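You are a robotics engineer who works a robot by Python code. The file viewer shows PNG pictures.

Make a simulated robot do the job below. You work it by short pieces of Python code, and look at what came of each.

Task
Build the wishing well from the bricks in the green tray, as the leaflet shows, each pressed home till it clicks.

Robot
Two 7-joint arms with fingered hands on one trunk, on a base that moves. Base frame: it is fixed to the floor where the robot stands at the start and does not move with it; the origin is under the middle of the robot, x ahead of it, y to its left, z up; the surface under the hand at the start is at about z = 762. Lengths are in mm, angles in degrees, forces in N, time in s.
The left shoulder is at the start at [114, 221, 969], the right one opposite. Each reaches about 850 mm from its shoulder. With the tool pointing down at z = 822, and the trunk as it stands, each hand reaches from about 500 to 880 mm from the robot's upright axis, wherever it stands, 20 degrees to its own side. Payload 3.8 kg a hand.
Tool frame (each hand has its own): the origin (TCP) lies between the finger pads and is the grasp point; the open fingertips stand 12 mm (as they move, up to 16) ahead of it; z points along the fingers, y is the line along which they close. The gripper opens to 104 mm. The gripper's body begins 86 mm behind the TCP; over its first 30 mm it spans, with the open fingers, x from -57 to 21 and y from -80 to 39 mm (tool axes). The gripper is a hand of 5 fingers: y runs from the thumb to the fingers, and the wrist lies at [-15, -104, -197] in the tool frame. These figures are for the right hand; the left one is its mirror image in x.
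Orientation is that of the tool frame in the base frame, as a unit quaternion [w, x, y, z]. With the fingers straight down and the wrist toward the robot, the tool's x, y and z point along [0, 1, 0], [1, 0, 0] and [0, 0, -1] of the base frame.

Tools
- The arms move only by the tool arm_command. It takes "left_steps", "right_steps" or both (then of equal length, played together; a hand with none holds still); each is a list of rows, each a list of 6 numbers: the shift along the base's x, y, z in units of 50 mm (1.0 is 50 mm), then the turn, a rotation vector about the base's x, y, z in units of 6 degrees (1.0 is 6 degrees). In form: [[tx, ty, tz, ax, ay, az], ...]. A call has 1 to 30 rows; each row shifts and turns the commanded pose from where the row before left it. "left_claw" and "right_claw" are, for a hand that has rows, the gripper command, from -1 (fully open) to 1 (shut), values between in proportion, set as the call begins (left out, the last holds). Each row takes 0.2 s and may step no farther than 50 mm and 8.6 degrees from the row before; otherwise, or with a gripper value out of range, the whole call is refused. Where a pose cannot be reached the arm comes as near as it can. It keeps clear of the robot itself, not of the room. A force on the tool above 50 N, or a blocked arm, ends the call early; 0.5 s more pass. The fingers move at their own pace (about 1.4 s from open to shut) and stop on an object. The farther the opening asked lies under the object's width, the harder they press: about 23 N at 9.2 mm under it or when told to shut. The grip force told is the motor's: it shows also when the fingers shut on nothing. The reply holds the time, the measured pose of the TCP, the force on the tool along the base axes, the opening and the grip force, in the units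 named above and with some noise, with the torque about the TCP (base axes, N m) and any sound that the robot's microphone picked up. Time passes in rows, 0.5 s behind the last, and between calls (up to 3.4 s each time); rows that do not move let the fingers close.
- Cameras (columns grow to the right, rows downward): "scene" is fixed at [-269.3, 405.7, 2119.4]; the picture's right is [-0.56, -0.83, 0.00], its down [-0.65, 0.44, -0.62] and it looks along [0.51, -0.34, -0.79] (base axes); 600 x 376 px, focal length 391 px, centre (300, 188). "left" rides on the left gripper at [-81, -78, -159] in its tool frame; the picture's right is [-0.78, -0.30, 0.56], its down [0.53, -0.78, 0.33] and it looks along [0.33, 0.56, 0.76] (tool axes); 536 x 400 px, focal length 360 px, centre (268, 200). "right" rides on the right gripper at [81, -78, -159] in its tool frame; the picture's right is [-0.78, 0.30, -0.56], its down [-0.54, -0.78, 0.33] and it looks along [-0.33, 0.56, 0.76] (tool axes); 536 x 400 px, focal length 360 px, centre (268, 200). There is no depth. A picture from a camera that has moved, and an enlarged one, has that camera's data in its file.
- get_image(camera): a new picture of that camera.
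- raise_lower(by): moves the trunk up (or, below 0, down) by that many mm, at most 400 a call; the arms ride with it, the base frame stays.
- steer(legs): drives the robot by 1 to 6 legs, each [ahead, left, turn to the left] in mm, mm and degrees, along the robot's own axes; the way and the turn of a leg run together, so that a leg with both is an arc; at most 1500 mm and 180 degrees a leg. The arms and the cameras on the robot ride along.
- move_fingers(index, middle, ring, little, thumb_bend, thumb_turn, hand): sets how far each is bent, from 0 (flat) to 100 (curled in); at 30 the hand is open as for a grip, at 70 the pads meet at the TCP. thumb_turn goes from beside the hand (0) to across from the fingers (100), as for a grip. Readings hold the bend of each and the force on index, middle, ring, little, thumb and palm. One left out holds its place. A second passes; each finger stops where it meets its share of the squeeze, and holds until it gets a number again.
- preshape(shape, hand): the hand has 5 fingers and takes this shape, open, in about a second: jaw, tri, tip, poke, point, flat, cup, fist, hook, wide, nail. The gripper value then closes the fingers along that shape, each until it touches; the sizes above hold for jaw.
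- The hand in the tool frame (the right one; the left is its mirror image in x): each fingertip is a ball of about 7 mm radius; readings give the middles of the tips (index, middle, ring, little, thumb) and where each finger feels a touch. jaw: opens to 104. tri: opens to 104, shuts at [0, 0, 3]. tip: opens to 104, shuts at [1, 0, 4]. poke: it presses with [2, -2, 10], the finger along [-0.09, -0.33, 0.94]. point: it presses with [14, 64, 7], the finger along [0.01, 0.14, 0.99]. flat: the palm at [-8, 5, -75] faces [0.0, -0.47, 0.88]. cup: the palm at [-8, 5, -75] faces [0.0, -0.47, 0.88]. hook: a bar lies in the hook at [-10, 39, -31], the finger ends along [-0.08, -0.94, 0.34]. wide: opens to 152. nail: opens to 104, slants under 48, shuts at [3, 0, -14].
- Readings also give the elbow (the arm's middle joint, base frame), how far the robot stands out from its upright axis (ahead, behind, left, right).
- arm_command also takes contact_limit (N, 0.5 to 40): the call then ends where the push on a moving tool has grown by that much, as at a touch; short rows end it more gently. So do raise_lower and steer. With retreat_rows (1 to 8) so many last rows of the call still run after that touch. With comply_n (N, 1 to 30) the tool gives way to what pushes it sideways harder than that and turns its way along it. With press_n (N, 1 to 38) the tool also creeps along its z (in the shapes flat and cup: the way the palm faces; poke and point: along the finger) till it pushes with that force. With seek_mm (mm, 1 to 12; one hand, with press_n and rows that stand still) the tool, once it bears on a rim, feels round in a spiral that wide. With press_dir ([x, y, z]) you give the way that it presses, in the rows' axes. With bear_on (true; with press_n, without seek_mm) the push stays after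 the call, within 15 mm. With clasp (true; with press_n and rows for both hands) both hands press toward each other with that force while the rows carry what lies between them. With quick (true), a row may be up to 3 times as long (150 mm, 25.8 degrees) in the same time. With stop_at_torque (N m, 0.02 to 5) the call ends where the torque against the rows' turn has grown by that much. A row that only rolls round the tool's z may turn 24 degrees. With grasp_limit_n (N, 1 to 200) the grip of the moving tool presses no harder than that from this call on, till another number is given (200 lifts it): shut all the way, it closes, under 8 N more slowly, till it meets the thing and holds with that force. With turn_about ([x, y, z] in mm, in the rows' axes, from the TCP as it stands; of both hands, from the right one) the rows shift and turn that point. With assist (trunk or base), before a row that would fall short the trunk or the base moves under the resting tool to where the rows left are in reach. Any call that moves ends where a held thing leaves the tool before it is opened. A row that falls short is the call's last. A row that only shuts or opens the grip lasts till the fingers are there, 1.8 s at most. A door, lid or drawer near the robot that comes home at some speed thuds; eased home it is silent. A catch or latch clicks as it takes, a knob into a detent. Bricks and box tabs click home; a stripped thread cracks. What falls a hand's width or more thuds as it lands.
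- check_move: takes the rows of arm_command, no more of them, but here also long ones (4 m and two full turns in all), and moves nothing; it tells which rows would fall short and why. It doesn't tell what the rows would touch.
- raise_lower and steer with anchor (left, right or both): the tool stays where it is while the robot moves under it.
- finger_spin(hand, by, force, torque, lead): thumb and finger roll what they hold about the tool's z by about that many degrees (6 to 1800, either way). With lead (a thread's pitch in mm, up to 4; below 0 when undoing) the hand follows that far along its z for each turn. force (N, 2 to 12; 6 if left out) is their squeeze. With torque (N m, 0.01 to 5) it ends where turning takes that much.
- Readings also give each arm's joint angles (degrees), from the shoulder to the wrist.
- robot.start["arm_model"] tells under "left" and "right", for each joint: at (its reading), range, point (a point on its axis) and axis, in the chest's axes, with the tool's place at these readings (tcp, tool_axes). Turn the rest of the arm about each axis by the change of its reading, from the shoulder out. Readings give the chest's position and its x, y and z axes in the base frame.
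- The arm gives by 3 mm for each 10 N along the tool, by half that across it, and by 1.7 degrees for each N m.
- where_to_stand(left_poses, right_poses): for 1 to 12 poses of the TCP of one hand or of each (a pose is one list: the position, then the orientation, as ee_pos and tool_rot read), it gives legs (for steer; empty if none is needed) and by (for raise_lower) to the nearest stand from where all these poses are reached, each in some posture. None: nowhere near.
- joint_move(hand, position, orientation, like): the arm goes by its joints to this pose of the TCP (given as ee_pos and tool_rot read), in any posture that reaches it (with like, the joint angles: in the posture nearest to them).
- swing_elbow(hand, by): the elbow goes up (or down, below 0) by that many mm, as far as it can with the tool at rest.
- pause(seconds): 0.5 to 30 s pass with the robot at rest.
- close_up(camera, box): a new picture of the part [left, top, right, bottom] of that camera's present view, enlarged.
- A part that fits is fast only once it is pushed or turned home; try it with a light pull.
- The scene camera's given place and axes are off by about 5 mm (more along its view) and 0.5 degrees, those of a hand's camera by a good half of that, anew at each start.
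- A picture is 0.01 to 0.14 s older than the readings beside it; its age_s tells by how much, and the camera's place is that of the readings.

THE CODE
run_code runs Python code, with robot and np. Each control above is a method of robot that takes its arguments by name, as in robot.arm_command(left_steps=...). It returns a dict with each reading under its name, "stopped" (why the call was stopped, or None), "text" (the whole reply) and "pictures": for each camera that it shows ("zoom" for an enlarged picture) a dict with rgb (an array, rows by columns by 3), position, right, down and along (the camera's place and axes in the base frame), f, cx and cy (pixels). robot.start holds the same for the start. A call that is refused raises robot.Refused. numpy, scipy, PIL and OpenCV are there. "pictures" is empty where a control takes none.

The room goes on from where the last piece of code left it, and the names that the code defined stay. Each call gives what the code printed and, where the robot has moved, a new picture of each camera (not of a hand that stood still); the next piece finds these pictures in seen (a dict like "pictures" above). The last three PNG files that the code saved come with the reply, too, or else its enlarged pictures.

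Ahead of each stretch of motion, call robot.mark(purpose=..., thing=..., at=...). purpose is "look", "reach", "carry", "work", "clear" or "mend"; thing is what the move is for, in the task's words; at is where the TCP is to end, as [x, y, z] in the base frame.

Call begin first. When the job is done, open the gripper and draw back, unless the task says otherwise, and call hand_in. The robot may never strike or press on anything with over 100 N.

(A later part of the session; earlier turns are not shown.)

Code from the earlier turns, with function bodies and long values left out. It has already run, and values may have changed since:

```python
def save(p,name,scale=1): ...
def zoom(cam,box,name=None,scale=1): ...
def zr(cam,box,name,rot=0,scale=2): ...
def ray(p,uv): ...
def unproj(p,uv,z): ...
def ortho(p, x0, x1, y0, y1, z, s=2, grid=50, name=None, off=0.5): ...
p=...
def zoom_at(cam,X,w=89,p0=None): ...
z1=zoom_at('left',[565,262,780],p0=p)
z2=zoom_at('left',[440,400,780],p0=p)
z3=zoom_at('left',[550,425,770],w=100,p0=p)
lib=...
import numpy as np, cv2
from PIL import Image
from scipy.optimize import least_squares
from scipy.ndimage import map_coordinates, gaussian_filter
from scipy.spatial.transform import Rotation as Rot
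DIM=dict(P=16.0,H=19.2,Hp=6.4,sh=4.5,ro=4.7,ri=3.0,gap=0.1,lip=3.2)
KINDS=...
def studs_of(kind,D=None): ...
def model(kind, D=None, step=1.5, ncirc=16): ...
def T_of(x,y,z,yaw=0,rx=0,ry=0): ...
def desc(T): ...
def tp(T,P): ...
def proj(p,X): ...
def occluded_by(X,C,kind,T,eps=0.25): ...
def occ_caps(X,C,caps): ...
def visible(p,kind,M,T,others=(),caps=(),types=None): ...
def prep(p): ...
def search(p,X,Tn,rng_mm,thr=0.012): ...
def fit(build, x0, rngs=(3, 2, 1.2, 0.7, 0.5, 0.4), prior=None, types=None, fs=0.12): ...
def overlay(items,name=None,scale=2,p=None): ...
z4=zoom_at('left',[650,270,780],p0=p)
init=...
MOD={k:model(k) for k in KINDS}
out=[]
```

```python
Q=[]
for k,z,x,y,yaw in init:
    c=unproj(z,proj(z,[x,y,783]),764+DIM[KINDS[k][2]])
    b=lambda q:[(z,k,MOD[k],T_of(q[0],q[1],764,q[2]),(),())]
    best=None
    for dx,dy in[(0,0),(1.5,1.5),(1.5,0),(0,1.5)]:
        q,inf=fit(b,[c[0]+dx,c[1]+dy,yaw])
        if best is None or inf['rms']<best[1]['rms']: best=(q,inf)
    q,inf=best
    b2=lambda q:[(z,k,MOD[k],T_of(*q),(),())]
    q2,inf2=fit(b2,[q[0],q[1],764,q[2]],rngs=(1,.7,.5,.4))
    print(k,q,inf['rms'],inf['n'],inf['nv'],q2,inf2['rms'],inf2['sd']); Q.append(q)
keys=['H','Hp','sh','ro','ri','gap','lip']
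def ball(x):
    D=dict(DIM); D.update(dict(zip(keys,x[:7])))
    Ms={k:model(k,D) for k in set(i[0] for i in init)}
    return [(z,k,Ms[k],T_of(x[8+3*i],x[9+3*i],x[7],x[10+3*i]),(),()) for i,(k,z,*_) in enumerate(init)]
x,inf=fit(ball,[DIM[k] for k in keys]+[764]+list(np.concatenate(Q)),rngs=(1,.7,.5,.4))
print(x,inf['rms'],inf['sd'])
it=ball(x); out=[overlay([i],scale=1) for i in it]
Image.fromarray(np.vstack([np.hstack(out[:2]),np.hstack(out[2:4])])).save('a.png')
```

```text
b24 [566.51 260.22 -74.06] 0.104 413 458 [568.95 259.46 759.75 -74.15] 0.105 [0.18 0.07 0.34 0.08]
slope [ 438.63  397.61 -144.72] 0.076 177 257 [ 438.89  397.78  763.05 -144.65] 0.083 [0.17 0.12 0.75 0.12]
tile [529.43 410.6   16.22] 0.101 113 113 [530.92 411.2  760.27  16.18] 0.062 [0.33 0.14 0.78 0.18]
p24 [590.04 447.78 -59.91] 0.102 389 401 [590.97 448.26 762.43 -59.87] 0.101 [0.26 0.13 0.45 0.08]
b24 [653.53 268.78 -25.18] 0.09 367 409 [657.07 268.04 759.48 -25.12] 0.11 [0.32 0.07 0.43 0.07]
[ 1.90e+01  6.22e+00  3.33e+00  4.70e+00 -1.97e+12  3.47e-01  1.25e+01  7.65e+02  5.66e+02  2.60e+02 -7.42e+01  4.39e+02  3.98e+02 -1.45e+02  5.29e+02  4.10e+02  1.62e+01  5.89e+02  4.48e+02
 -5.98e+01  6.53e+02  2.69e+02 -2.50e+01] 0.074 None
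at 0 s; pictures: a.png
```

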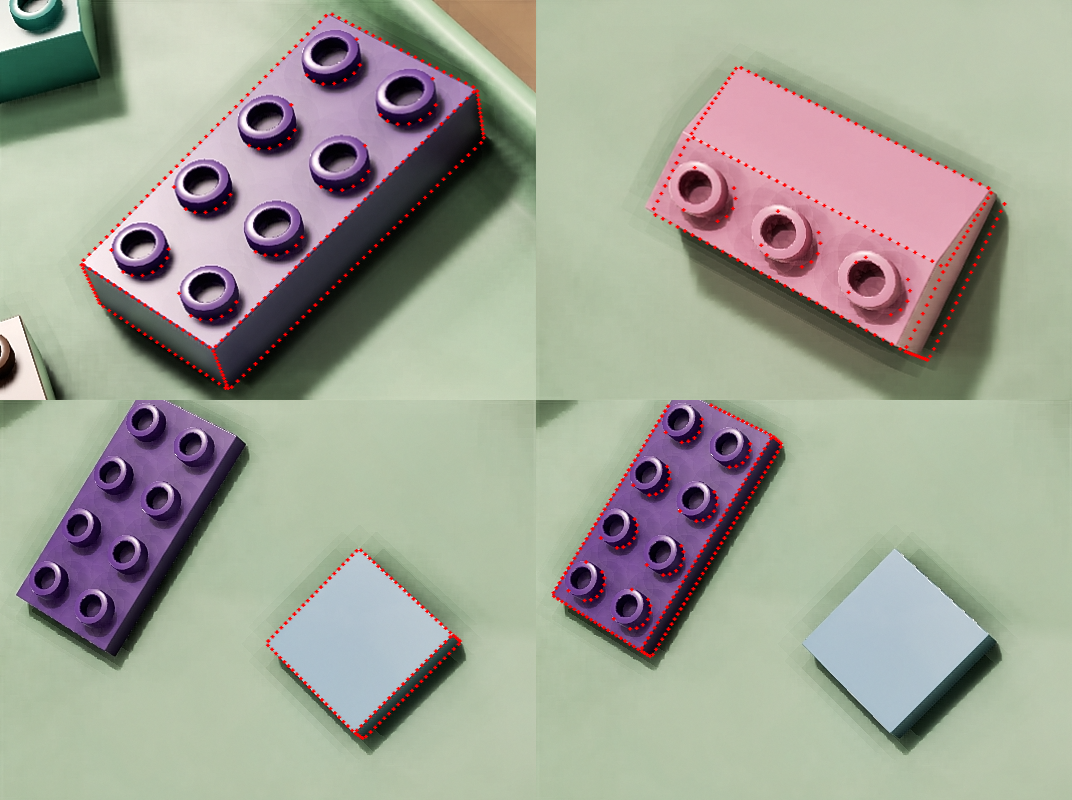

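```python
lib2=r'''
def gradmaps(p,sig):
    key='_gm%.1f'%sig
    if key not in p:
        a=np.sqrt(p['rgb'].astype(np.float32)/255+0.01)
        a=cv2.GaussianBlur(a,(0,0),sig)
        gx=cv2.Sobel(a,cv2.CV_32F,1,0,ksize=3)/8*sig; gy=cv2.Sobel(a,cv2.CV_32F,0,1,ksize=3)/8*sig
        p[key]=((gx*gx).sum(-1),(gx*gy).sum(-1),(gy*gy).sum(-1))
    return p[key]
def score(p,X,Tn,sig,sh=None):
    A,B,C=gradmaps(p,sig); uv=proj(p,X); t=proj(p,X+0.1*Tn)-uv; t/=np.linalg.norm(t,axis=-1,keepdims=True)+1e-12
    nx,ny=-t[...,1],t[...,0]
    if sh is not None: uv=proj(p,X[None]+sh[:,None])
    H,W=A.shape; u=np.clip(uv[...,0].astype(int),0,W-1); v=np.clip(uv[...,1].astype(int),0,H-1)
    a,b,c=A[v,u],B[v,u],C[v,u]
    gn=np.sqrt(np.maximum(a*nx*nx+2*b*nx*ny+c*ny*ny,0)); gt=np.sqrt(np.maximum(a*ny*ny-2*b*nx*ny+c*nx*nx,0))
    return (np.tanh(gn/0.03)-np.tanh(gt/0.03)).mean(-1)
def coarse(p,kind,T,rxy=6,ryaw=10,others=(),caps=(),dxy=0.6,dyaw=2,M=None):
    M=MOD[kind] if M is None else M
    sc=p['f']/((T[:3,3]-p['position'])@p['along']); sig=round(max(0.8,0.3*sc),1)
    g=np.arange(-rxy,rxy+1e-6,dxy); sh=np.array([[a,b,0] for a in g for b in g])@T[:3,:3].T; best=(-9,None)
    v=visible(p,kind,M,T,others,caps); Mv=M[v]
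    if len(Mv)>500: Mv=Mv[np.random.RandomState(0).permutation(len(Mv))[:500]]
    for a in np.arange(-ryaw,ryaw+1e-6,dyaw):
        T2=T@T_of(0,0,0,a); s=score(p,tp(T2,Mv[:,:3]),Mv[:,3:6]@T2[:3,:3].T,sig,sh); j=s.argmax()
        if s[j]>best[0]: T3=T2.copy(); T3[:3,3]+=sh[j]; best=(s[j],T3)
    return best[1],round(float(best[0]),3)
'''
open('vis2.py','w').write(lib2); exec(lib2)
DIM.update(sh=4.0,gap=0.2,ri=2.9); MOD={k:model(k) for k in KINDS}
Q2=[]
for (k,z,*_),q in zip(init,Q):
    T,s=coarse(z,k,T_of(q[0],q[1],764,q[2]),4,6)
    d=desc(T); Q2.append(d[[0,1,3]]); print(k,d,s)
x0=np.array([DIM[k] for k in keys]+[764]+list(np.concatenate(Q2)))
x,inf=fit(ball,x0,rngs=(1,.7,.5,.4,.4),prior=lambda x:(x[:7]-x0[:7])*0.05)
print(dict(zip(keys,x[:7].round(2))),x[7:],inf['rms'],inf['sd'])
it=ball(x); out=[overlay([i],scale=1.5) for i in it]
Image.fromarray(np.vstack([np.hstack(out[:2]),np.hstack(out[3:5])])).save('a.png')
```

```text
b24 [566.75 260.09 764.   -74.06   0.     0.  ] 0.574
slope [ 440.54  398.72  764.   -144.72    0.      0.  ] 0.605
tile [529.74 410.27 764.    16.22   0.     0.  ] 0.736
p24 [590.01 448.23 764.   -59.91   0.     0.  ] 0.56
b24 [653.79 268.87 764.   -25.18   0.     0.  ] 0.544
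{'H': np.float64(18.86), 'Hp': np.float64(6.25), 'sh': np.float64(4.06), 'ro': np.float64(4.61), 'ri': np.float64(2.97), 'gap': np.float64(0.32), 'lip': np.float64(7.4)} [ 764.68  566.56  260.26  -74.11  440.08  398.76 -144.88  529.08  410.41   16.24  589.88  447.7   -59.87  653.6   268.83  -25.03] 0.074 [0.1  0.09 0.07 0.03 0.03 0.02 0.39 0.46 0.23 0.08 0.07 0.1  0.07 0.11 0.2  0.1  0.18 0.26 0.12 0.06 0.32 0.07 0.07]
at 0 s; pictures: a.png
```

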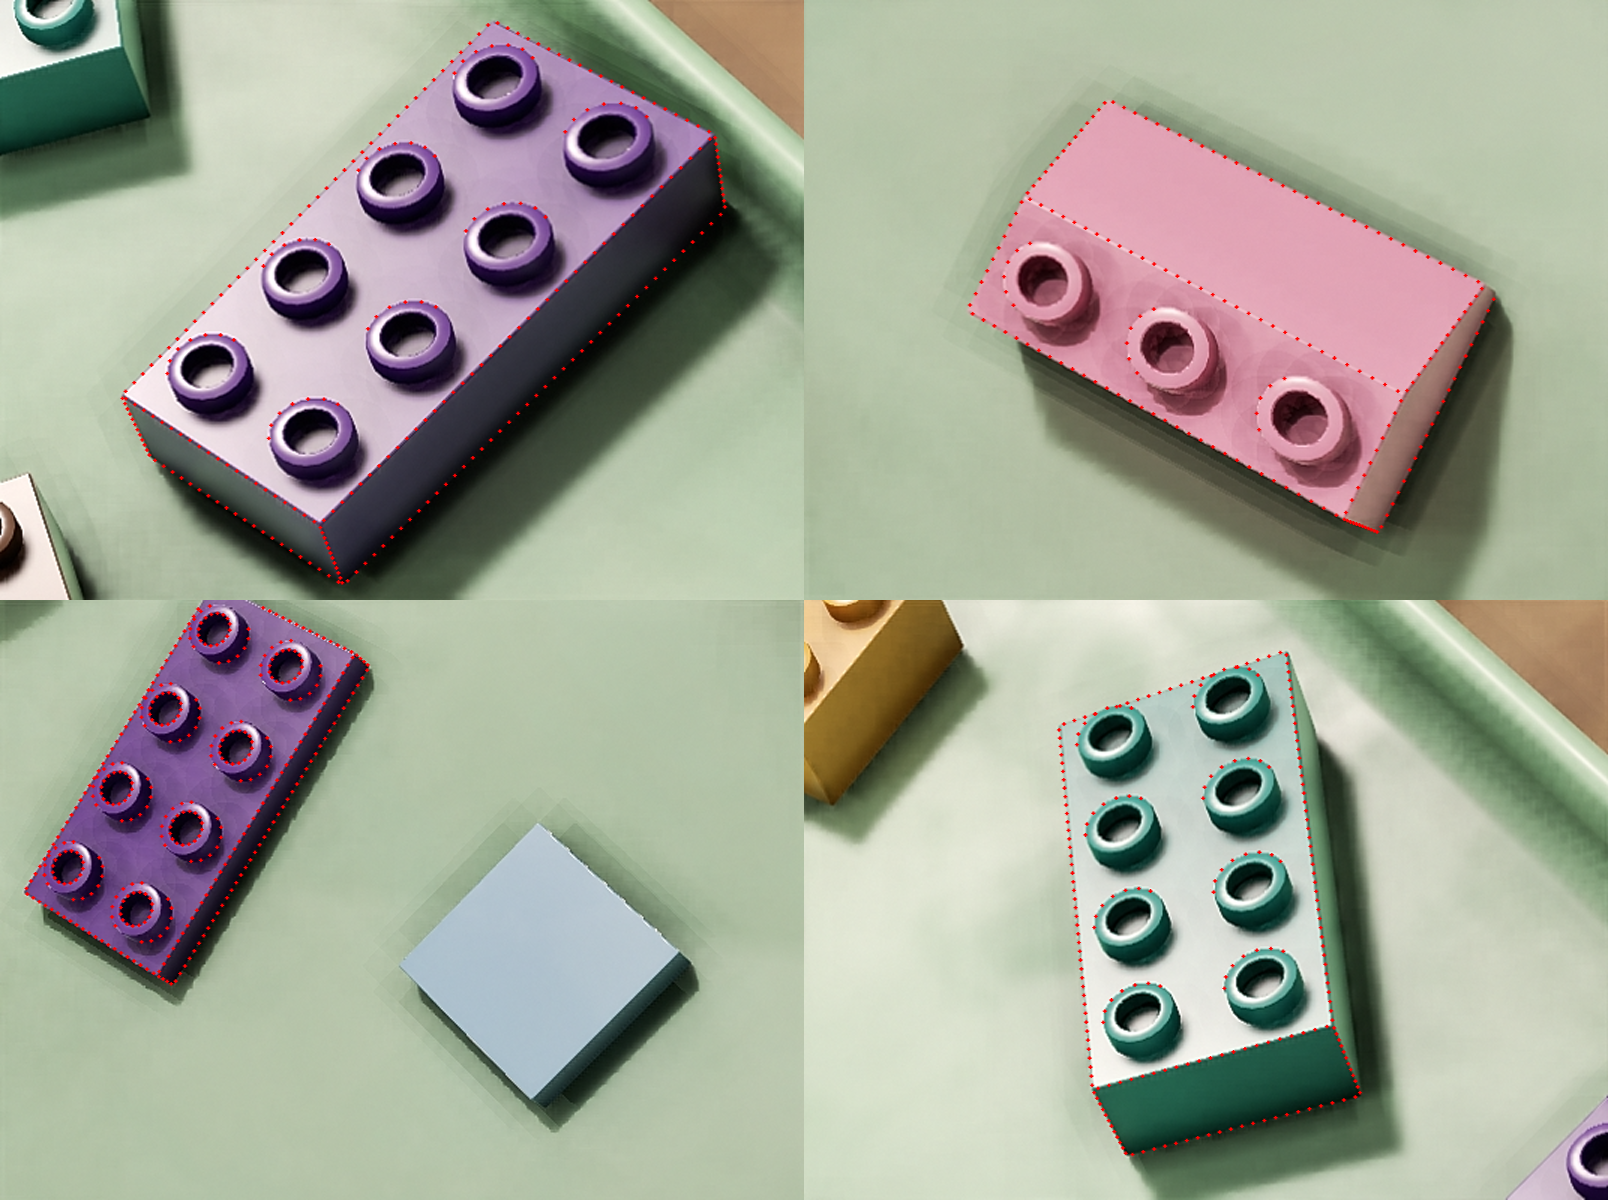

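```python
DIM.update(sh=4.2,gap=0.25,ri=2.97,ro=4.65,lip=7.0); MOD={k:model(k) for k in KINDS}
def Rq(q): return Rot.from_quat([q[1],q[2],q[3],q[0]]).as_matrix()
def qR(R): x,y,z,w=Rot.from_matrix(R).as_quat(); return [w,x,y,z]
def Rdown(psi):
    c,s=np.cos(np.radians(psi)),np.sin(np.radians(psi)); return np.array([[-s,c,0],[c,s,0],[0,0,-1.]]).T
def pose(pos,R):
    T=np.eye(4); T[:3,:3]=R; T[:3,3]=pos; return T
def Tm(r,h='left'): return pose(r[h+'_ee_pos'],Rq(r[h+'_tool_rot']))
def rows_between(A,B,n):
    d=(B[:3,3]-A[:3,3])/n/50; w=np.degrees(Rot.from_matrix(B[:3,:3]@A[:3,:3].T).as_rotvec())/n/6
    return [list(d)+list(w)]*n
TL0=Tm(robot.start); TR0=Tm(robot.start,'right')
for psi in [45,20,0,-45,-90,-120,-150,-179]:
    A=pose([475,-175,900],Rdown(psi)); B=pose([475,-175,785],Rdown(psi))
    r=robot.check_move(left_steps=rows_between(TL0,A,12)+rows_between(A,B,3))
    print(psi,r['text'])
print(r.keys())
```

```text
45 left hand would fall short: row 8, 9, 10, 11, 12, 13, 14, 15 (row 8: joint 2 at its end (1 is at the shoulder); short by 43.0 mm and 3.0 degrees; another posture of the arm reaches the last pose; with assist the robot looks for a place from which the rows are in reach)
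left fingertips at the last pose, as now bent (base frame): [[520.0, -139.0, 783.0], [509.0, -126.0, 782.0], [498.0, -114.0, 786.0], [485.0, -105.0, 805.0], [433.0, -217.0, 784.0]]
20 left hand would fall short: row 8, 9, 10, 11, 12, 13, 14, 15 (row 8: joint 2 at its end (1 is at the shoulder); short by 16.0 mm and 0.0 degrees; another posture of the arm reaches the last pose; with assist the robot looks for a place from which the rows are in reach)
left fingertips at the last pose, as now bent (base frame): [[532.0, -162.0, 783.0], [527.0, -145.0, 782.0], [522.0, -129.0, 786.0], [514.0, -116.0, 805.0], [420.0, -196.0, 784.0]]
0 left hand would fall short: row 9, 10, 11, 12, 13, 14, 15 (row 9: joint 2 at its end (1 is at the shoulder); short by 42.0 mm and 0.0 degrees; another posture of the arm reaches the last pose; with assist the robot looks for a place from which the rows are in reach)
left fingertips at the last pose, as now bent (base frame): [[533.0, -182.0, 783.0], [534.0, -165.0, 782.0], [535.0, -148.0, 786.0], [532.0, -133.0, 805.0], [416.0, -176.0, 784.0]]
-45 left hand would fall short: row 10, 11, 12, 13, 14, 15 (row 10: joint 2 at its end (1 is at the shoulder); short by 38.0 mm and 3.0 degrees; another posture of the arm reaches the last pose; with assist the robot looks for a place from which the rows are in reach)
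left fingertips at the last pose, as now bent (base frame): [[512.0, -221.0, 783.0], [525.0, -210.0, 782.0], [537.0, -198.0, 786.0], [546.0, -186.0, 805.0], [433.0, -134.0, 784.0]]
-90 left hand would fall short: row 10, 11, 12, 13, 14, 15 (row 10: joint 2 at its end (1 is at the shoulder); short by 19.0 mm and 3.0 degrees; another posture of the arm reaches the last pose; with assist the robot looks for a place from which the rows are in reach)
left fingertips at the last pose, as now bent (base frame): [[469.0, -234.0, 783.0], [486.0, -235.0, 782.0], [503.0, -236.0, 786.0], [518.0, -233.0, 805.0], [475.0, -117.0, 784.0]]
-120 left hand would fall short: row 10, 11, 12, 13, 14, 15 (row 10: joint 2 at its end (1 is at the shoulder); short by 34.0 mm and 7.0 degrees; another posture of the arm reaches the last pose; with assist the robot looks for a place from which the rows are in reach)
left fingertips at the last pose, as now bent (base frame): [[441.0, -223.0, 783.0], [455.0, -232.0, 782.0], [469.0, -242.0, 786.0], [484.0, -247.0, 805.0], [505.0, -125.0, 784.0]]
-150 left hand would fall short: row 9, 10, 11, 12, 13, 14, 15 (row 9: joint 2 at its end (1 is at the shoulder); short by 10.0 mm and 3.0 degrees; another posture of the arm reaches the last pose; with assist the robot looks for a place from which the rows are in reach)
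left fingertips at the last pose, as now bent (base frame): [[422.0, -200.0, 783.0], [430.0, -215.0, 782.0], [437.0, -230.0, 786.0], [447.0, -242.0, 805.0], [526.0, -146.0, 784.0]]
-179 left hand would fall short: row 9, 10, 11, 12, 13, 14, 15 (row 9: joint 2 at its end (1 is at the shoulder); short by 37.0 mm and 11.0 degrees; no clear posture reaches the last pose from here; it does with the base 100.0 mm ahead and 0.0 to the left; it does with the tool turned by [-10.0, -11.0, 0.0] degrees about the base axes; with assist the robot looks for a place from which the rows are in reach)
left fingertips at the last pose, as now bent (base frame): [[417.0, -171.0, 783.0], [416.0, -188.0, 782.0], [416.0, -205.0, 786.0], [419.0, -220.0, 805.0], [534.0, -175.0, 784.0]]
dict_keys(['stopped', 'text', 'left hand would fall short', 'left fingertips at the last pose, as now bent (base frame)', 'pictures'])
at 0 s; pictures: scene
```

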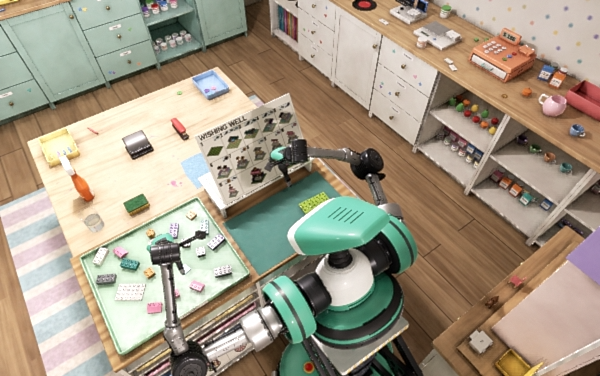

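```python
pb=zoom('scene',[200,220,450,376],'a.png',2)
pb2=zoom('scene',[110,260,296,376],'b.png',2)
lp=[[475,-175,785]+qR(Rdown(0)),[475,-175,785]+qR(Rdown(-90)),[745,655,780]+qR(Rdown(43)),[648,662,780]+qR(Rdown(-27)),[661,574,780]+qR(Rdown(-46)),[438,292,780]+qR(Rdown(-18))]
print(robot.where_to_stand(left_poses=lp)['text'])
print(robot.where_to_stand(left_poses=lp[:2])['text'])
print(robot.where_to_stand(left_poses=lp[2:])['text'])
```

```text
legs: [[0.0, 225.0, 0.0], [0.0, 0.0, -60.0]]
by: 200.0
legs: []
by: 0.0
legs: [[75.0, 375.0, 0.0]]
by: 0.0
at 0 s; pictures: scene, a.png, b.png
```

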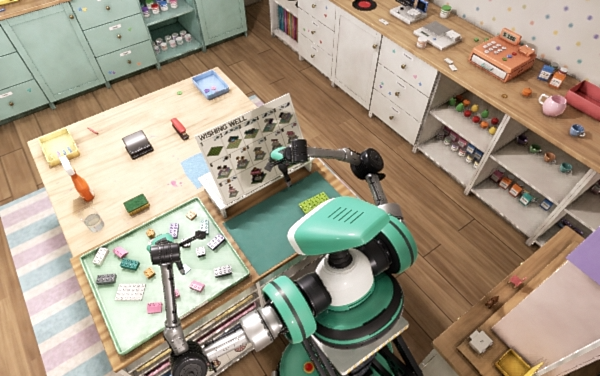

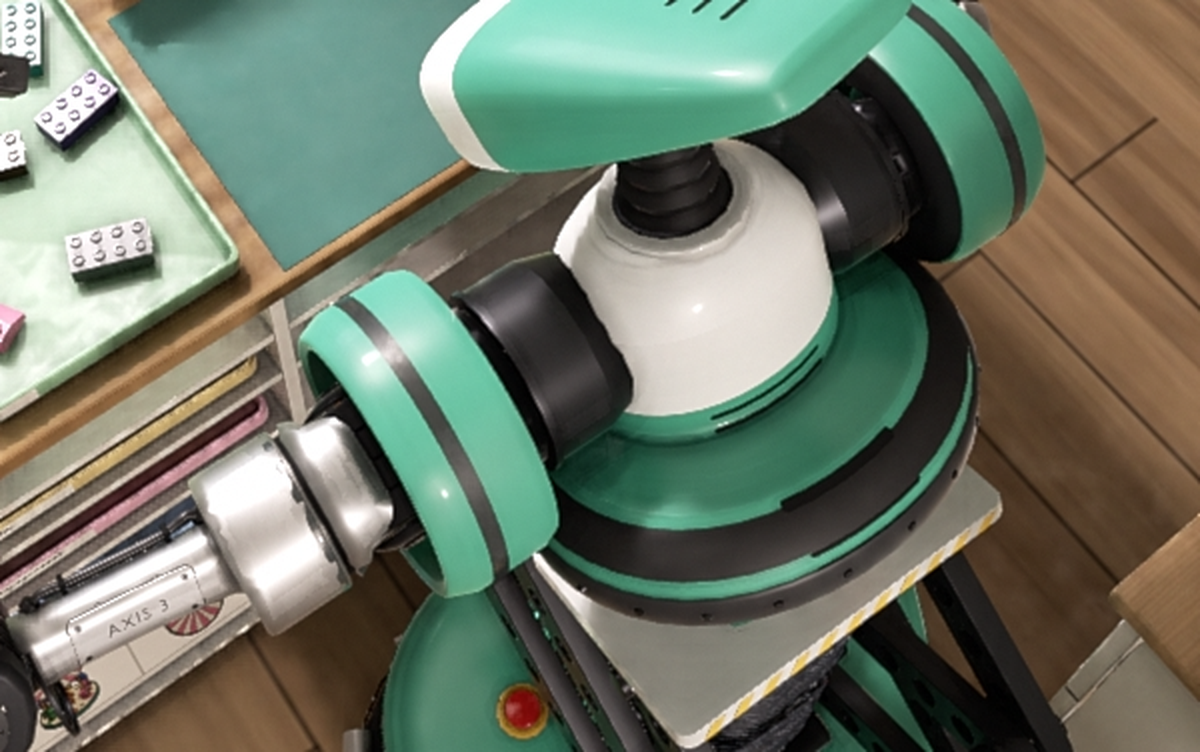

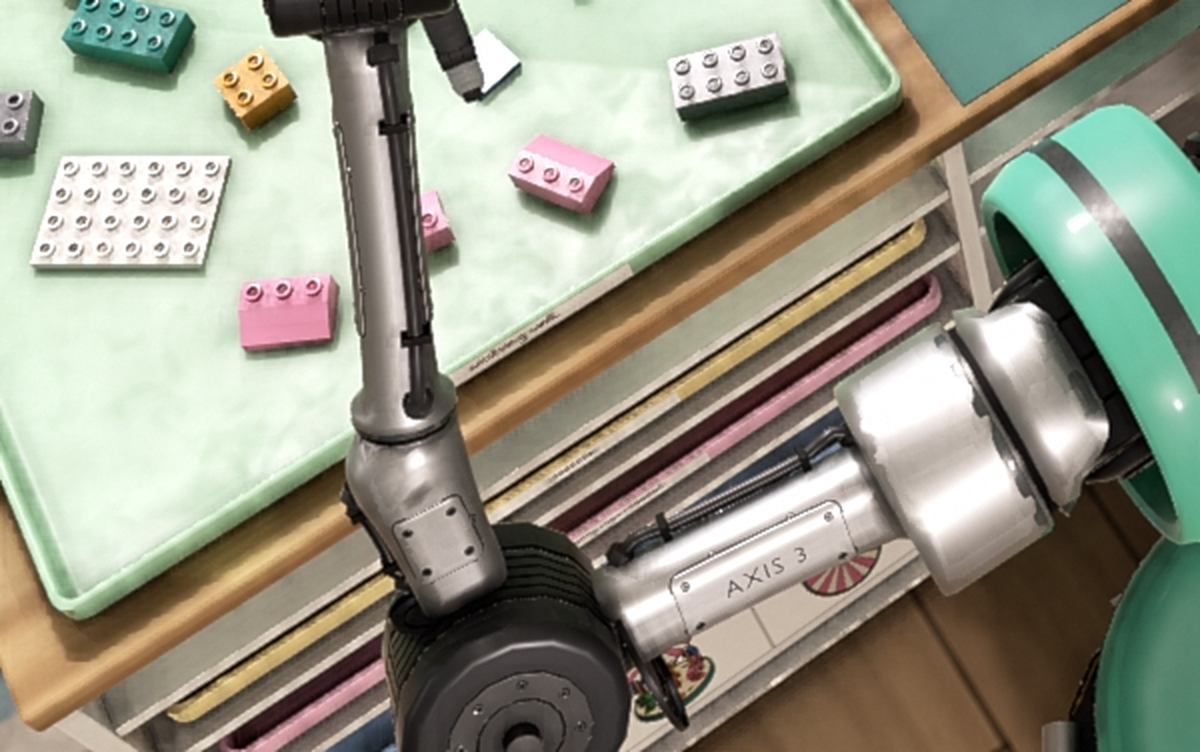

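```python
pb=zoom('scene',[150,180,463,376])
ortho(pb,-600,600,-700,700,0,0.8,grid=100,name='a.png')
ortho(pb,-600,600,-700,700,280,0.8,grid=100,name='b.png')
pb3=zoom('scene',[250,290,387,376],'c.png',2)
```

```text
at 0 s; pictures: a.png, b.png, c.png
```

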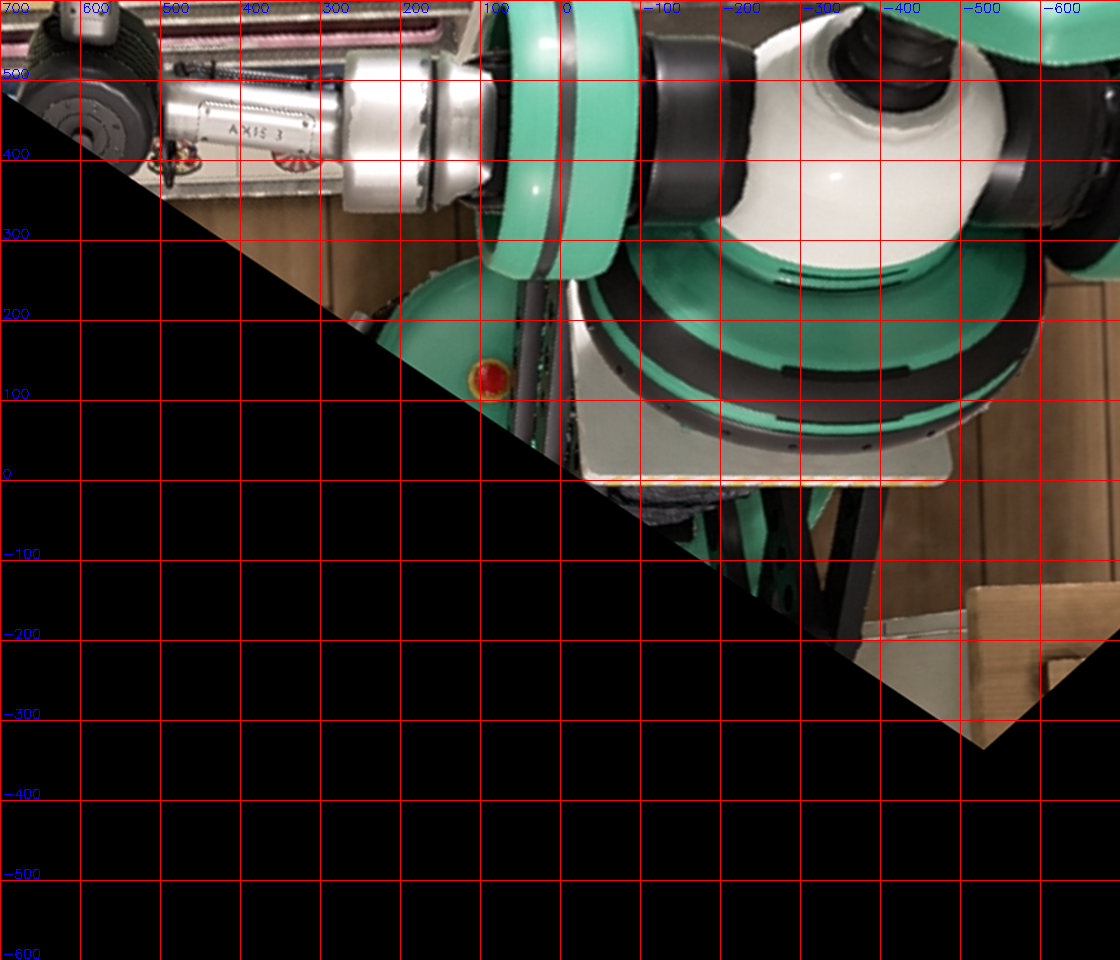

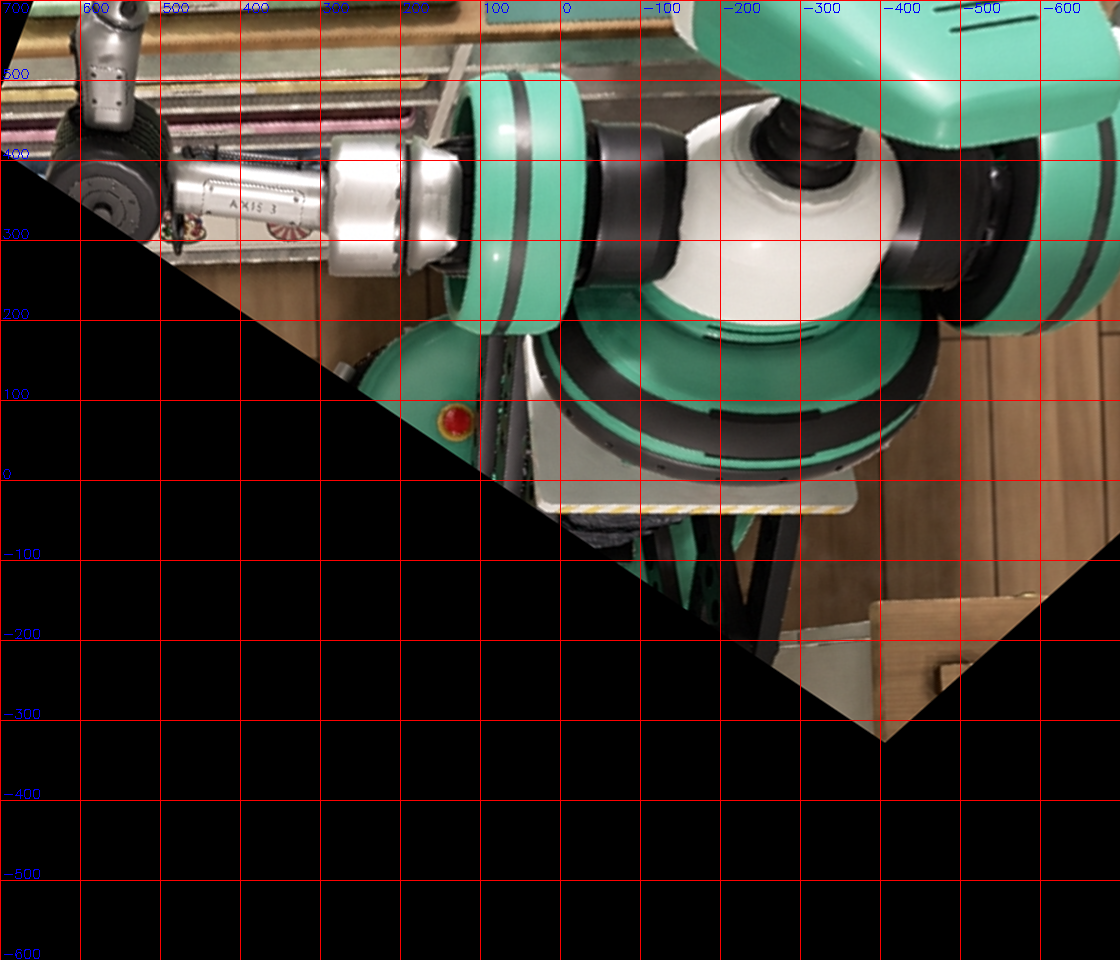

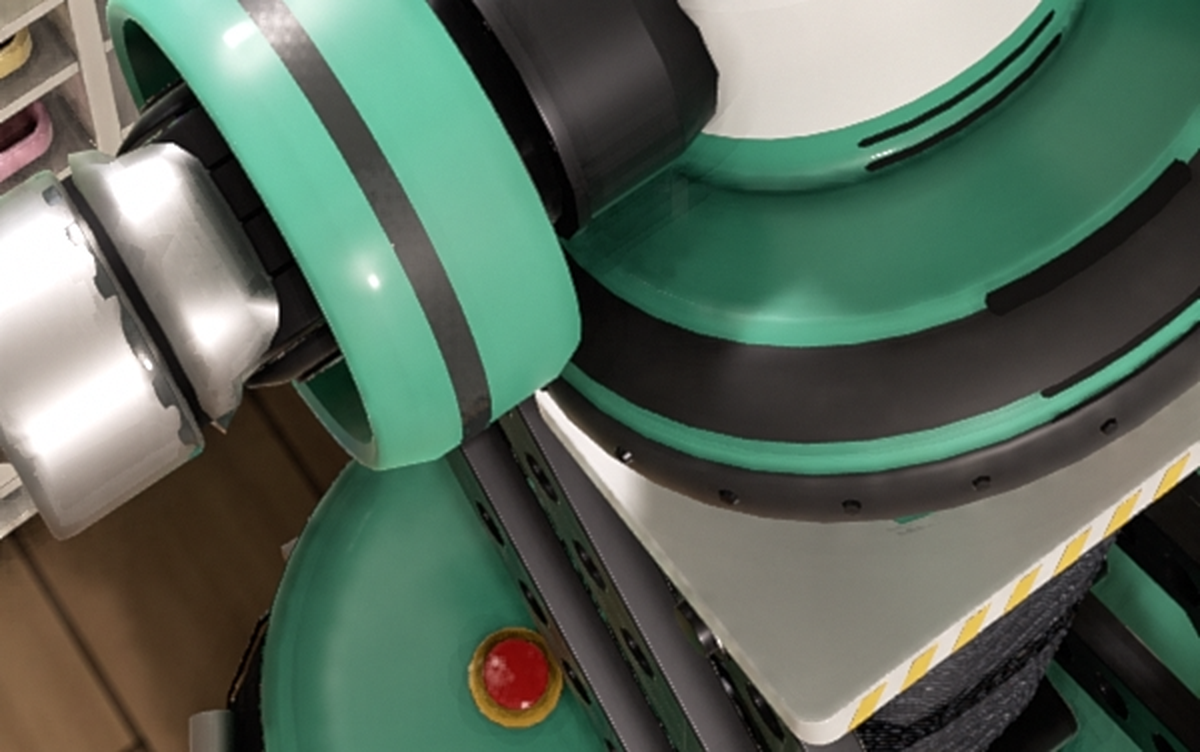

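```python
AM=robot.start['arm_model']
def rotm(ax,th):
    x,y,z=ax; K=np.array([[0,-z,y],[z,0,-x],[-y,x,0]]); return np.eye(3)+np.sin(th)*K+(1-np.cos(th))*K@K
def fk(q,h='left'):
    m=AM[h]; R=np.eye(3); t=np.zeros(3); pts=[];axs=[]
    for i in range(7):
        a=np.array(m['axis'][i]); a=a/np.linalg.norm(a); p=np.array(m['point'][i])
        pts.append(R@p+t); axs.append(R@a)
        Ri=rotm(a,np.radians(q[i]-m['at'][i])); t=t+R@(p-Ri@p); R=R@Ri
    return pose(R@np.array(m['tcp'])+t,R@np.array(m['tool_axes']).T),np.array(pts),np.array(axs)
def chestT(r): return pose(r['chest position'],np.array(r['chest axes']).T)
C0=chestT(robot.start)
print(C0@fk(AM['left']['at'])[0], tp(C0,fk(AM['left']['at'])[1]))
def ik(Tc,q0,h='left',it=60,w=0.15):
    rg=np.array(AM[h]['range']); q=np.array(q0,float); mid=rg.mean(1); half=(rg[:,1]-rg[:,0])/2
    for k in range(it):
        T,P,A=fk(q,h); e=np.r_[(Tc[:3,3]-T[:3,3])/300,Rot.from_matrix(Tc[:3,:3]@T[:3,:3].T).as_rotvec()]
        J=np.vstack([np.cross(A,T[:3,3]-P).T/300,A.T]); Jp=J.T@np.linalg.inv(J@J.T+1e-3*np.eye(6))
        g=-((q-mid)/half)**3*(w if k<it-12 else 0)
        dq=Jp@e+(np.eye(7)-Jp@J)@g; dq*=min(1,0.3/np.abs(dq).max())
        q=np.clip(q+np.degrees(dq),rg[:,0],rg[:,1])
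    return q,np.linalg.norm(e[:3])*300+np.degrees(np.linalg.norm(e[3:]))*3,np.minimum(q-rg[:,0],rg[:,1]-q).min()
picks={'gray1':(438,292,-18),'gray2':(648,662,-27),'teal1':(654,269,65),'teal2':(661,574,-46),'pur1':(567,260,16),'pur2':(709,378,62),'wh1':(682,469,90),'wh1b':(682,469,-90),'wh2':(745,655,43),'or2':(738,292,20),'round':(742,464,20),'p46':(545,607,-36),'s1':(440,399,35),'s4':(725,588,20),'s2':(456,489,87),'s2b':(456,489,-93),'s3':(440,557,60),'pl0':(475,-175,0),'pl90':(475,-175,-90)}
for st in [(0,100,-30),(20,150,-30),(20,150,-45),(20,200,-45),(20,225,-60),(20,150,-60)]:
    Tb=T_of(st[0],st[1],0,st[2]); Ci=np.linalg.inv(Tb@C0); print(st, tp(Tb,[114,221,969]))
    s=''
    for k,(x,y,psi) in picks.items():
        q,e,mg=ik(Ci@pose([x,y,785],Rdown(psi)),[70,40,40,80,50,-50,0])
        s+=f"{k}:{'X%d'%e if e>2 else int(mg)}({int(q[3])}) "
        if k[:2]=='pl': s+=str(q.round())
    print(s)
```

```text
[[   0.      1.      0.    426.61]
 [   1.     -0.     -0.    417.72]
 [  -0.      0.     -1.   1036.34]
 [   0.      0.      0.      1.  ]] [[ 114.68  152.7   970.16]
 [ 114.68  221.7   970.16]
 [ 116.48  309.1   963.84]
 [ 138.05  514.3   972.9 ]
 [ 201.79  507.11 1061.11]
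 [ 322.11  432.73 1233.61]
 [ 355.21  432.73 1189.59]]
(0, 100, -30) [209.23 234.39 969.  ]
gray1:X157(144) gray2:20(40) teal1:10(113) teal2:17(55) pur1:0(143) pur2:16(101) wh1:24(91) wh1b:8(46) wh2:36(56) or2:23(104) round:31(91) p46:15(79) s1:X138(144) s4:33(74) s2:4(139) s2b:0(99) s3:3(135) pl0:X8(104) [  49.  -23.  -31.  105.  -43. -115.   40.]pl90:36(107) [ 86.  34. -59. 108.  71. -74.   5.]
(20, 150, -30) [229.23 284.39 969.  ]
gray1:X382(144) gray2:20(67) teal1:5(115) teal2:19(75) pur1:X25(144) pur2:15(107) wh1:20(100) wh1b:11(67) wh2:28(74) or2:16(110) round:27(101) p46:17(95) s1:X281(144) s4:30(89) s2:X36(144) s2b:2(112) s3:X19(144) pl0:X19(94) [  56.  -23.  -36.   94.  -36. -115.   50.]pl90:41(101) [ 90.  25. -63. 101.  68. -73.   8.]
(20, 150, -45) [256.88 225.66 969.  ]
gray1:X212(144) gray2:17(52) teal1:10(124) teal2:13(66) pur1:X80(144) pur2:23(112) wh1:31(103) wh1b:0(62) wh2:28(69) or2:13(116) round:21(101) p46:16(83) s1:X203(144) s4:24(84) s2:X20(144) s2b:0(104) s3:2(138) pl0:X9(110) [  47.  -23.  -21.  111.  -53. -115.   37.]pl90:27(116) [ 79.  48. -51. 117.  68. -75.  13.]
(20, 200, -45) [256.88 275.66 969.  ]
gray1:X276(144) gray2:18(70) teal1:8(122) teal2:15(79) pur1:X76(144) pur2:21(113) wh1:28(106) wh1b:4(74) wh2:22(80) or2:10(116) round:19(107) p46:18(96) s1:X283(144) s4:22(94) s2:X78(144) s2b:2(114) s3:X32(144) pl0:X5(98) [  54.  -23.  -22.   99.  -48. -115.   45.]pl90:36(107) [ 84.  39. -55. 107.  65. -75.  13.]
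(20, 225, -60) [268.39 236.77 969.  ]
gray1:X183(144) gray2:21(59) teal1:13(126) teal2:17(72) pur1:X103(144) pur2:28(115) wh1:35(106) wh1b:1(69) wh2:26(74) or2:6(118) round:15(105) p46:19(88) s1:X199(144) s4:20(89) s2:X53(144) s2b:1(108) s3:X20(141) pl0:0(108) [  52.  -19.   -7.  109.  -55. -115.   38.]pl90:27(116) [ 70.  59. -40. 116.  67. -74.  16.]
(20, 150, -60) [268.39 161.77 969.  ]
gray1:X91(144) gray2:X14(2) teal1:16(127) teal2:15(43) pur1:X71(144) pur2:28(111) wh1:35(99) wh1b:X3(46) wh2:21(52) or2:11(115) round:18(94) p46:15(64) s1:X79(144) s4:26(71) s2:5(138) s2b:0(90) s3:3(127) pl0:0(125) [  42.  -21.   -6.  126.  -60. -115.   27.]pl90:14(129) [ 48.  74. -20. 129.  74. -69.  15.]
at 0 s; pictures: none, as the robot has not moved
```

```python
def P_(k): x,y,psi=picks[k]; return [x,y,782]+qR(Rdown(psi))
for ks in [['gray1','gray2','teal1','teal2','pur1','wh1','wh2','s1','s2','s3','pl0','pl90'],['gray1','teal1','pur1','wh1','s1','s2','s3','pl0','pl90'],['gray1','teal1','pur1','pur2','wh1','or2','round','pl0','pl90']]:
    print(robot.where_to_stand(left_poses=[P_(k) for k in ks])['text'])
seeds=[[70,40,40,80,50,-50,0],[120,25,-70,100,100,-60,0],[120,25,-70,100,-60,60,150],[100,70,-60,100,80,-60,-30]]
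def best_ik(Tc):
    R=[ik(Tc,s,it=40) for s in seeds]; R.sort(key=lambda a:-(a[2] if a[1]<2 else -a[1])); return R[0]
def chest_guess(dz,tilt):
    T=np.eye(4); T[:3,:3]=Rot.from_euler('y',tilt,degrees=True).as_matrix(); T[:3,3]=[211*np.sin(np.radians(tilt)),0,984.6+dz]; return T
import time; t0=time.time()
for st,dz,tilt in [((0,0,0),0,21.6),((20,100,-20),0,21.6),((20,200,-40),200,21.6),((20,200,-40),200,0),((20,225,-60),200,0),((20,225,-60),200,21.6)]:
    Tb=T_of(st[0],st[1],0,st[2]); Ci=np.linalg.inv(Tb@chest_guess(dz,tilt)); print(st,dz,tilt)
    s=''
    for k,(x,y,psi) in picks.items():
        q,e,mg=best_ik(Ci@pose([x,y,785],Rdown(psi)))
        s+=f"{k}:{'X%d'%e if e>2 else int(mg)}({int(q[3])}) "
        if k[:2]=='pl': s+=str(q.round())
    print(s)
print(time.time()-t0)
```

```text
legs: [[0.0, 225.0, 0.0], [0.0, 0.0, -60.0]]
by: 200.0
legs: [[75.0, -75.0, 0.0], [0.0, 0.0, -15.0]]
by: 0.0
legs: [[75.0, -75.0, 0.0], [0.0, 0.0, -15.0]]
by: 0.0
(0, 0, 0) 0 21.6
gray1:1(142) gray2:X55(4) teal1:8(89) teal2:X30(26) pur1:20(123) pur2:21(71) wh1:20(58) wh1b:X61(2) wh2:X42(2) or2:39(77) round:49(59) p46:36(53) s1:3(140) s4:28(30) s2:9(120) s2b:15(78) s3:24(119) pl0:18(96) [115.  -5. -91.  96.  57. -95.  99.]pl90:31(91) [ 98.   9. -74.  92.  84. -68. -11.]
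(20, 100, -20) 0 21.6
gray1:X167(144) gray2:45(54) teal1:2(110) teal2:44(64) pur1:2(141) pur2:13(100) wh1:12(92) wh1b:17(53) wh2:51(62) or2:33(103) round:50(93) p46:23(87) s1:X164(144) s4:48(79) s2:2(141) s2b:20(105) s3:0(140) pl0:13(95) [ 117.    3.  -92.   96.   60. -102.  110.]pl90:43(100) [ 95.  21. -70. 100.  74. -69.   5.]
(20, 200, -40) 200 21.6
gray1:X92(144) gray2:36(62) teal1:19(108) teal2:32(71) pur1:7(136) pur2:35(101) wh1:34(95) wh1b:49(63) wh2:49(70) or2:39(104) round:43(96) p46:32(89) s1:X79(144) s4:48(85) s2:5(138) s2b:20(106) s3:7(136) pl0:16(81) [ 81.  11. -84.  82.  25. -98. 109.]pl90:52(91) [ 72.  31. -69.  91.  53. -52.   6.]
(20, 200, -40) 200 0
gray1:0(143) gray2:36(60) teal1:22(90) teal2:32(65) pur1:21(122) pur2:33(84) wh1:28(79) wh1b:46(48) wh2:54(60) or2:54(86) round:55(84) p46:29(90) s1:0(143) s4:49(76) s2:14(129) s2b:23(104) s3:10(133) pl0:25(57) [ 64.   2. -85.  58.  29. -85. 102.]pl90:44(67) [ 59.  22. -76.  67.  68. -44.  -8.]
(20, 225, -60) 200 0
gray1:X38(144) gray2:34(57) teal1:29(102) teal2:27(66) pur1:12(131) pur2:45(95) wh1:41(88) wh1b:18(55) wh2:50(64) or2:46(97) round:39(91) p46:26(86) s1:X27(144) s4:46(79) s2:10(133) s2b:14(103) s3:10(133) pl0:23(76) [ 63.  29. -84.  77.  33. -91. 113.]pl90:58(85) [ 51.  48. -69.  85.  61. -42.   7.]
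(20, 225, -60) 200 21.6
gray1:X59(144) gray2:37(43) teal1:28(115) teal2:30(59) pur1:4(139) pur2:33(104) wh1:32(96) wh1b:16(55) wh2:51(62) or2:35(108) round:40(94) p46:31(77) s1:X27(144) s4:46(78) s2:8(135) s2b:16(97) s3:14(129) pl0:16(98) [ 34.  -4. -15.  99. -36. -98.  66.]pl90:38(105) [ 31.  32. -16. 106.  39. -67.  -8.]
6.67202091217041
at 0 s; pictures: scene
```

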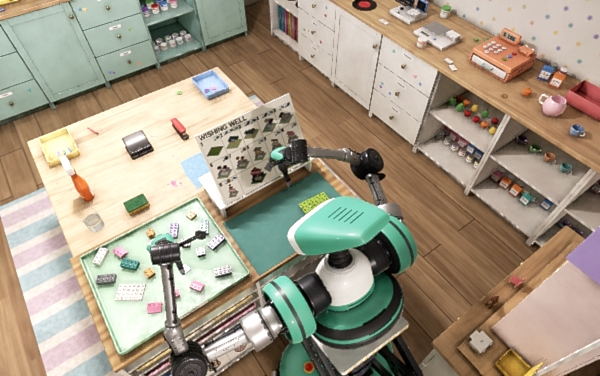

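```python
L=[]
for i in range(5):
    r=robot.pause(seconds=0.5); g=robot.get_image(camera='left')['pictures']['left']
    print(np.array(r['left_ee_pos']),r['left_tool_rot'],g['position'],list(g['right']),r['left_joint angles'],r['robot x, y, heading'],r['left_fingertips'][0])
print(r['text'])
```

```text
[ 426.5  417.8 1034.2] [0.0, 0.707, 0.707, 0.001] [ 347.7  336.  1194. ] [np.float64(-0.295), np.float64(-0.7757), np.float64(-0.5579)] [37.3, 85.7, 38.1, 112.2, 92.7, -107.0, 20.4] [1.7, -1.4, 0.1] [-5.7, 57.8, 3.5]
[ 426.4  417.8 1034.2] [0.0, 0.707, 0.707, 0.001] [ 347.7  336.  1194.1] [np.float64(-0.295), np.float64(-0.7756), np.float64(-0.5581)] [37.3, 85.7, 38.1, 112.2, 92.7, -107.0, 20.4] [1.7, -1.4, 0.1] [-5.7, 57.8, 3.5]
[ 426.4  417.8 1034.3] [0.0, 0.707, 0.707, 0.001] [ 347.7  336.  1194.1] [np.float64(-0.295), np.float64(-0.7755), np.float64(-0.5582)] [37.3, 85.7, 38.1, 112.2, 92.7, -107.0, 20.4] [1.7, -1.4, 0.1] [-5.7, 57.8, 3.5]
[ 426.4  417.8 1034.3] [0.0, 0.707, 0.707, 0.001] [ 347.7  336.  1194.1] [np.float64(-0.295), np.float64(-0.7755), np.float64(-0.5582)] [37.3, 85.7, 38.1, 112.2, 92.7, -107.0, 20.4] [1.7, -1.4, 0.1] [-5.7, 57.8, 3.5]
[ 426.4  417.8 1034.3] [0.0, 0.707, 0.707, 0.001] [ 347.7  336.  1194.1] [np.float64(-0.295), np.float64(-0.7755), np.float64(-0.5582)] [37.3, 85.7, 38.1, 112.2, 92.7, -107.0, 20.4] [1.7, -1.4, 0.1] [-5.7, 57.8, 3.5]
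time_s: 2.5
left_ee_pos: [426.4, 417.8, 1034.3]
left_tool_rot: [0.0, 0.707, 0.707, 0.001]
left_ft_force: [-0.4, -0.3, 0.0]
left_mean force: [-0.16, 0.02, 0.23]
left_wrist_torque: [0.0, 0.01, -0.02]
left_opening: 103.7
left_grip_force: 0.0
left_shape: jaw
left_bend: [30.0, 30.0, 30.0, 30.0, 30.0, 97.0]
left_finger forces: [0.0, 0.0, 0.0, 0.0, 0.0, 0.0]
left_fingertips: [[-5.7, 57.8, 3.5], [10.9, 59.1, 4.7], [28.5, 60.4, 0.6], [42.6, 56.2, -19.3], [0.4, -58.7, 2.6]]
left_joint angles: [37.3, 85.7, 38.1, 112.2, 92.7, -107.0, 20.4]
left_elbow: [137.5, 513.0, 970.9]
right_ee_pos: [523.4, -27.0, 1047.3]
right_tool_rot: [0.0, 0.707, 0.707, 0.0]
right_ft_force: [0.2, -0.8, -1.2]
right_mean force: [0.14, -0.14, -0.01]
right_wrist_torque: [-0.02, 0.01, 0.03]
right_opening: 103.7
right_grip_force: 0.0
right_shape: jaw
right_bend: [30.0, 30.0, 30.0, 30.0, 30.0, 97.0]
right_finger forces: [0.1, 0.1, 0.0, 0.0, 0.1, 0.0]
right_fingertips: [[5.8, 58.0, 3.1], [-11.0, 58.3, 3.8], [-28.6, 59.5, -0.1], [-43.1, 56.5, -19.6], [-0.6, -59.4, 2.0]]
right_joint angles: [126.2, 22.5, -57.9, 99.2, -108.6, 114.8, -113.3]
right_elbow: [379.0, -309.2, 1054.3]
trunk travel left (down, up): [-75.0, 381.0]
robot x, y, heading: [1.7, -1.4, 0.1]
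stands out: [600.0, 334.0, 577.0, 383.0]
chest position: [77.8, 0.7, 984.6]
chest axes: [[0.9295, 0.0, -0.3689], [0.0, 1.0, -0.0001], [0.3689, 0.0001, 0.9295]]
at 3 s; pictures: scene
```

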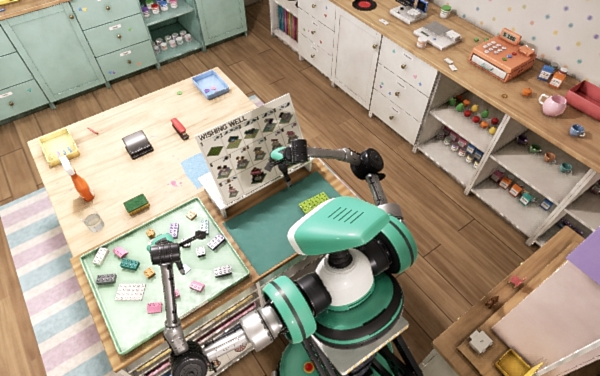

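```python
ZT=764.5
B={ # name: kind, x,y,yaw (first guess, at the top face)
'gray1':['b24',438,292,72],'gray2':['b24',648,660,63],'teal1':['b24',653,268,-25],'teal2':['b24',661,574,44],
'pur1':['b24',566,260,-74],'pur2':['b24',709,378,-27],'wh1':['b24',682,469,0],'wh2':['b24',745,655,-47],
'br1':['b22',629,361,-26],'br2':['b22',560,328,-14],'or1':['b22',585,527,12],'or2':['b22',738,292,20],'round':['round',742,464,10],
'tile':['tile',529,410,16],'p24':['p24',590,448,-60],'p46':['p46',553,605,54],
's1':['slope',440,399,-145],'s2':['slope',457,488,-93],'s3':['slope',440,557,62],'s4':['slope',725,588,200]}
def fit_flat(z,k,T0,zf=None,rxy=6,ryaw=10,others=(),caps=(),dyaw=2):
    T,s=coarse(z,k,T0,rxy,ryaw,others,caps,dyaw=dyaw); d=desc(T)
    b=lambda q:[(z,k,MOD[k],T_of(q[0],q[1],d[2],q[2]),others,caps)]
    q,inf=fit(b,d[[0,1,3]],rngs=(1,.7,.5,.4))
    return T_of(q[0],q[1],d[2],q[2]),s,inf
def sheet(ims,name,cols=4,w=400):
    ims=[cv2.resize(i,(w,int(w*i.shape[0]/i.shape[1])),interpolation=cv2.INTER_AREA) for i in ims]
    h=max(i.shape[0] for i in ims); ims=[np.pad(i,((0,h-i.shape[0]),(0,0),(0,0))) for i in ims]
    while len(ims)%cols: ims.append(np.zeros_like(ims[0]))
    Image.fromarray(np.vstack([np.hstack(ims[i:i+cols]) for i in range(0,len(ims),cols)])).save(name)
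pl=robot.get_image(camera='left')['pictures']['left']
TB={}; OBS=[]; ims=[]
for n in ['gray1','teal1','teal2','pur1','pur2','wh1','br1','br2','or1','or2','round','tile','p24','s1','s2']:
    k,x,y,yaw=B[n]; z=zoom_at('left',[x,y,775],p0=pl)
    T,s,inf=fit_flat(z,k,T_of(x,y,ZT,yaw),ryaw=20 if k=='round' else 10); TB[n]=T; OBS.append((n,z))
    print(n,desc(T)[:4],s,inf['rms'],inf['n'],inf['nv']); ims.append(overlay([(z,k,MOD[k],T,(),())],scale=1))
sheet(ims,'a.png')
ims=[]; SC={}
ps=robot.get_image(camera='scene')['pictures']['scene']
for n in ['gray1','pur1','or1','teal2','s1','gray2','wh2','p46','s3','s4']:
    k,x,y,yaw=B[n]; z=zoom_at('scene',[x,y-14,775],w=60,p0=ps)
    T,s,inf=fit_flat(z,k,T_of(x,y-14,ZT,yaw),rxy=9); SC[n]=T
    print(n,desc(T)[:4],s,inf['rms'],(desc(TB[n])-desc(T))[:4] if n in TB else ''); ims.append(overlay([(z,k,MOD[k],T,(),())],scale=1))
sheet(ims,'b.png')
```

```text
gray1 [439.21 294.28 764.5   72.31] 0.596 0.077 301 304
teal1 [653.42 268.8  764.5  -25.14] 0.524 0.097 406 411
teal2 [660.89 575.36 764.5   44.46] 0.483 0.081 359 405
pur1 [566.47 260.27 764.5  -74.11] 0.562 0.103 450 458
pur2 [707.86 379.13 764.5  -28.88] 0.574 0.079 461 468
wh1 [680.72 468.3  764.5   -0.56] 0.552 0.066 437 461
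br1 [627.84 360.48 764.5  -24.95] 0.517 0.099 278 281
br2 [559.52 328.65 764.5  -15.58] 0.579 0.101 235 243
or1 [584.61 525.9  764.5    9.8 ] 0.607 0.072 279 282
or2 [738.57 289.5  764.5   20.07] 0.575 0.087 272 278
round [747.84 460.98 764.5   36.57] 0.357 0.097 196 200
tile [529.2  410.43 764.5   16.26] 0.75 0.063 112 113
p24 [589.97 447.72 764.5  -59.93] 0.579 0.066 401 413
s1 [ 440.13  398.74  764.5  -144.63] 0.637 0.07 257 257
s2 [457.18 487.87 764.5  -94.35] 0.64 0.067 307 308
gray1 [435.87 280.01 764.5   72.1 ] 0.485 0.117 [ 3.35 14.26  0.    0.2 ]
pur1 [562.97 245.3  764.5  -74.33] 0.517 0.116 [ 3.5  14.97  0.    0.22]
or1 [581.7  510.98 764.5    9.34] 0.541 0.118 [ 2.91 14.92  0.    0.46]
teal2 [657.82 559.48 764.5   44.08] 0.554 0.116 [ 3.07 15.89  0.    0.38]
s1 [ 437.29  384.68  764.5  -145.04] 0.544 0.081 [ 2.84 14.05  0.    0.4 ]
gray2 [647.05 651.83 764.5   62.96] 0.535 0.107 
wh2 [752.03 641.04 764.5  -43.81] 0.531 0.122 
p46 [552.13 595.72 764.5   56.14] 0.57 0.118 
s3 [444.67 543.93 764.5   62.09] 0.573 0.1 
s4 [ 730.28  572.06  764.5  -156.29] 0.545 0.093
at 3 s; pictures: a.png, b.png
```

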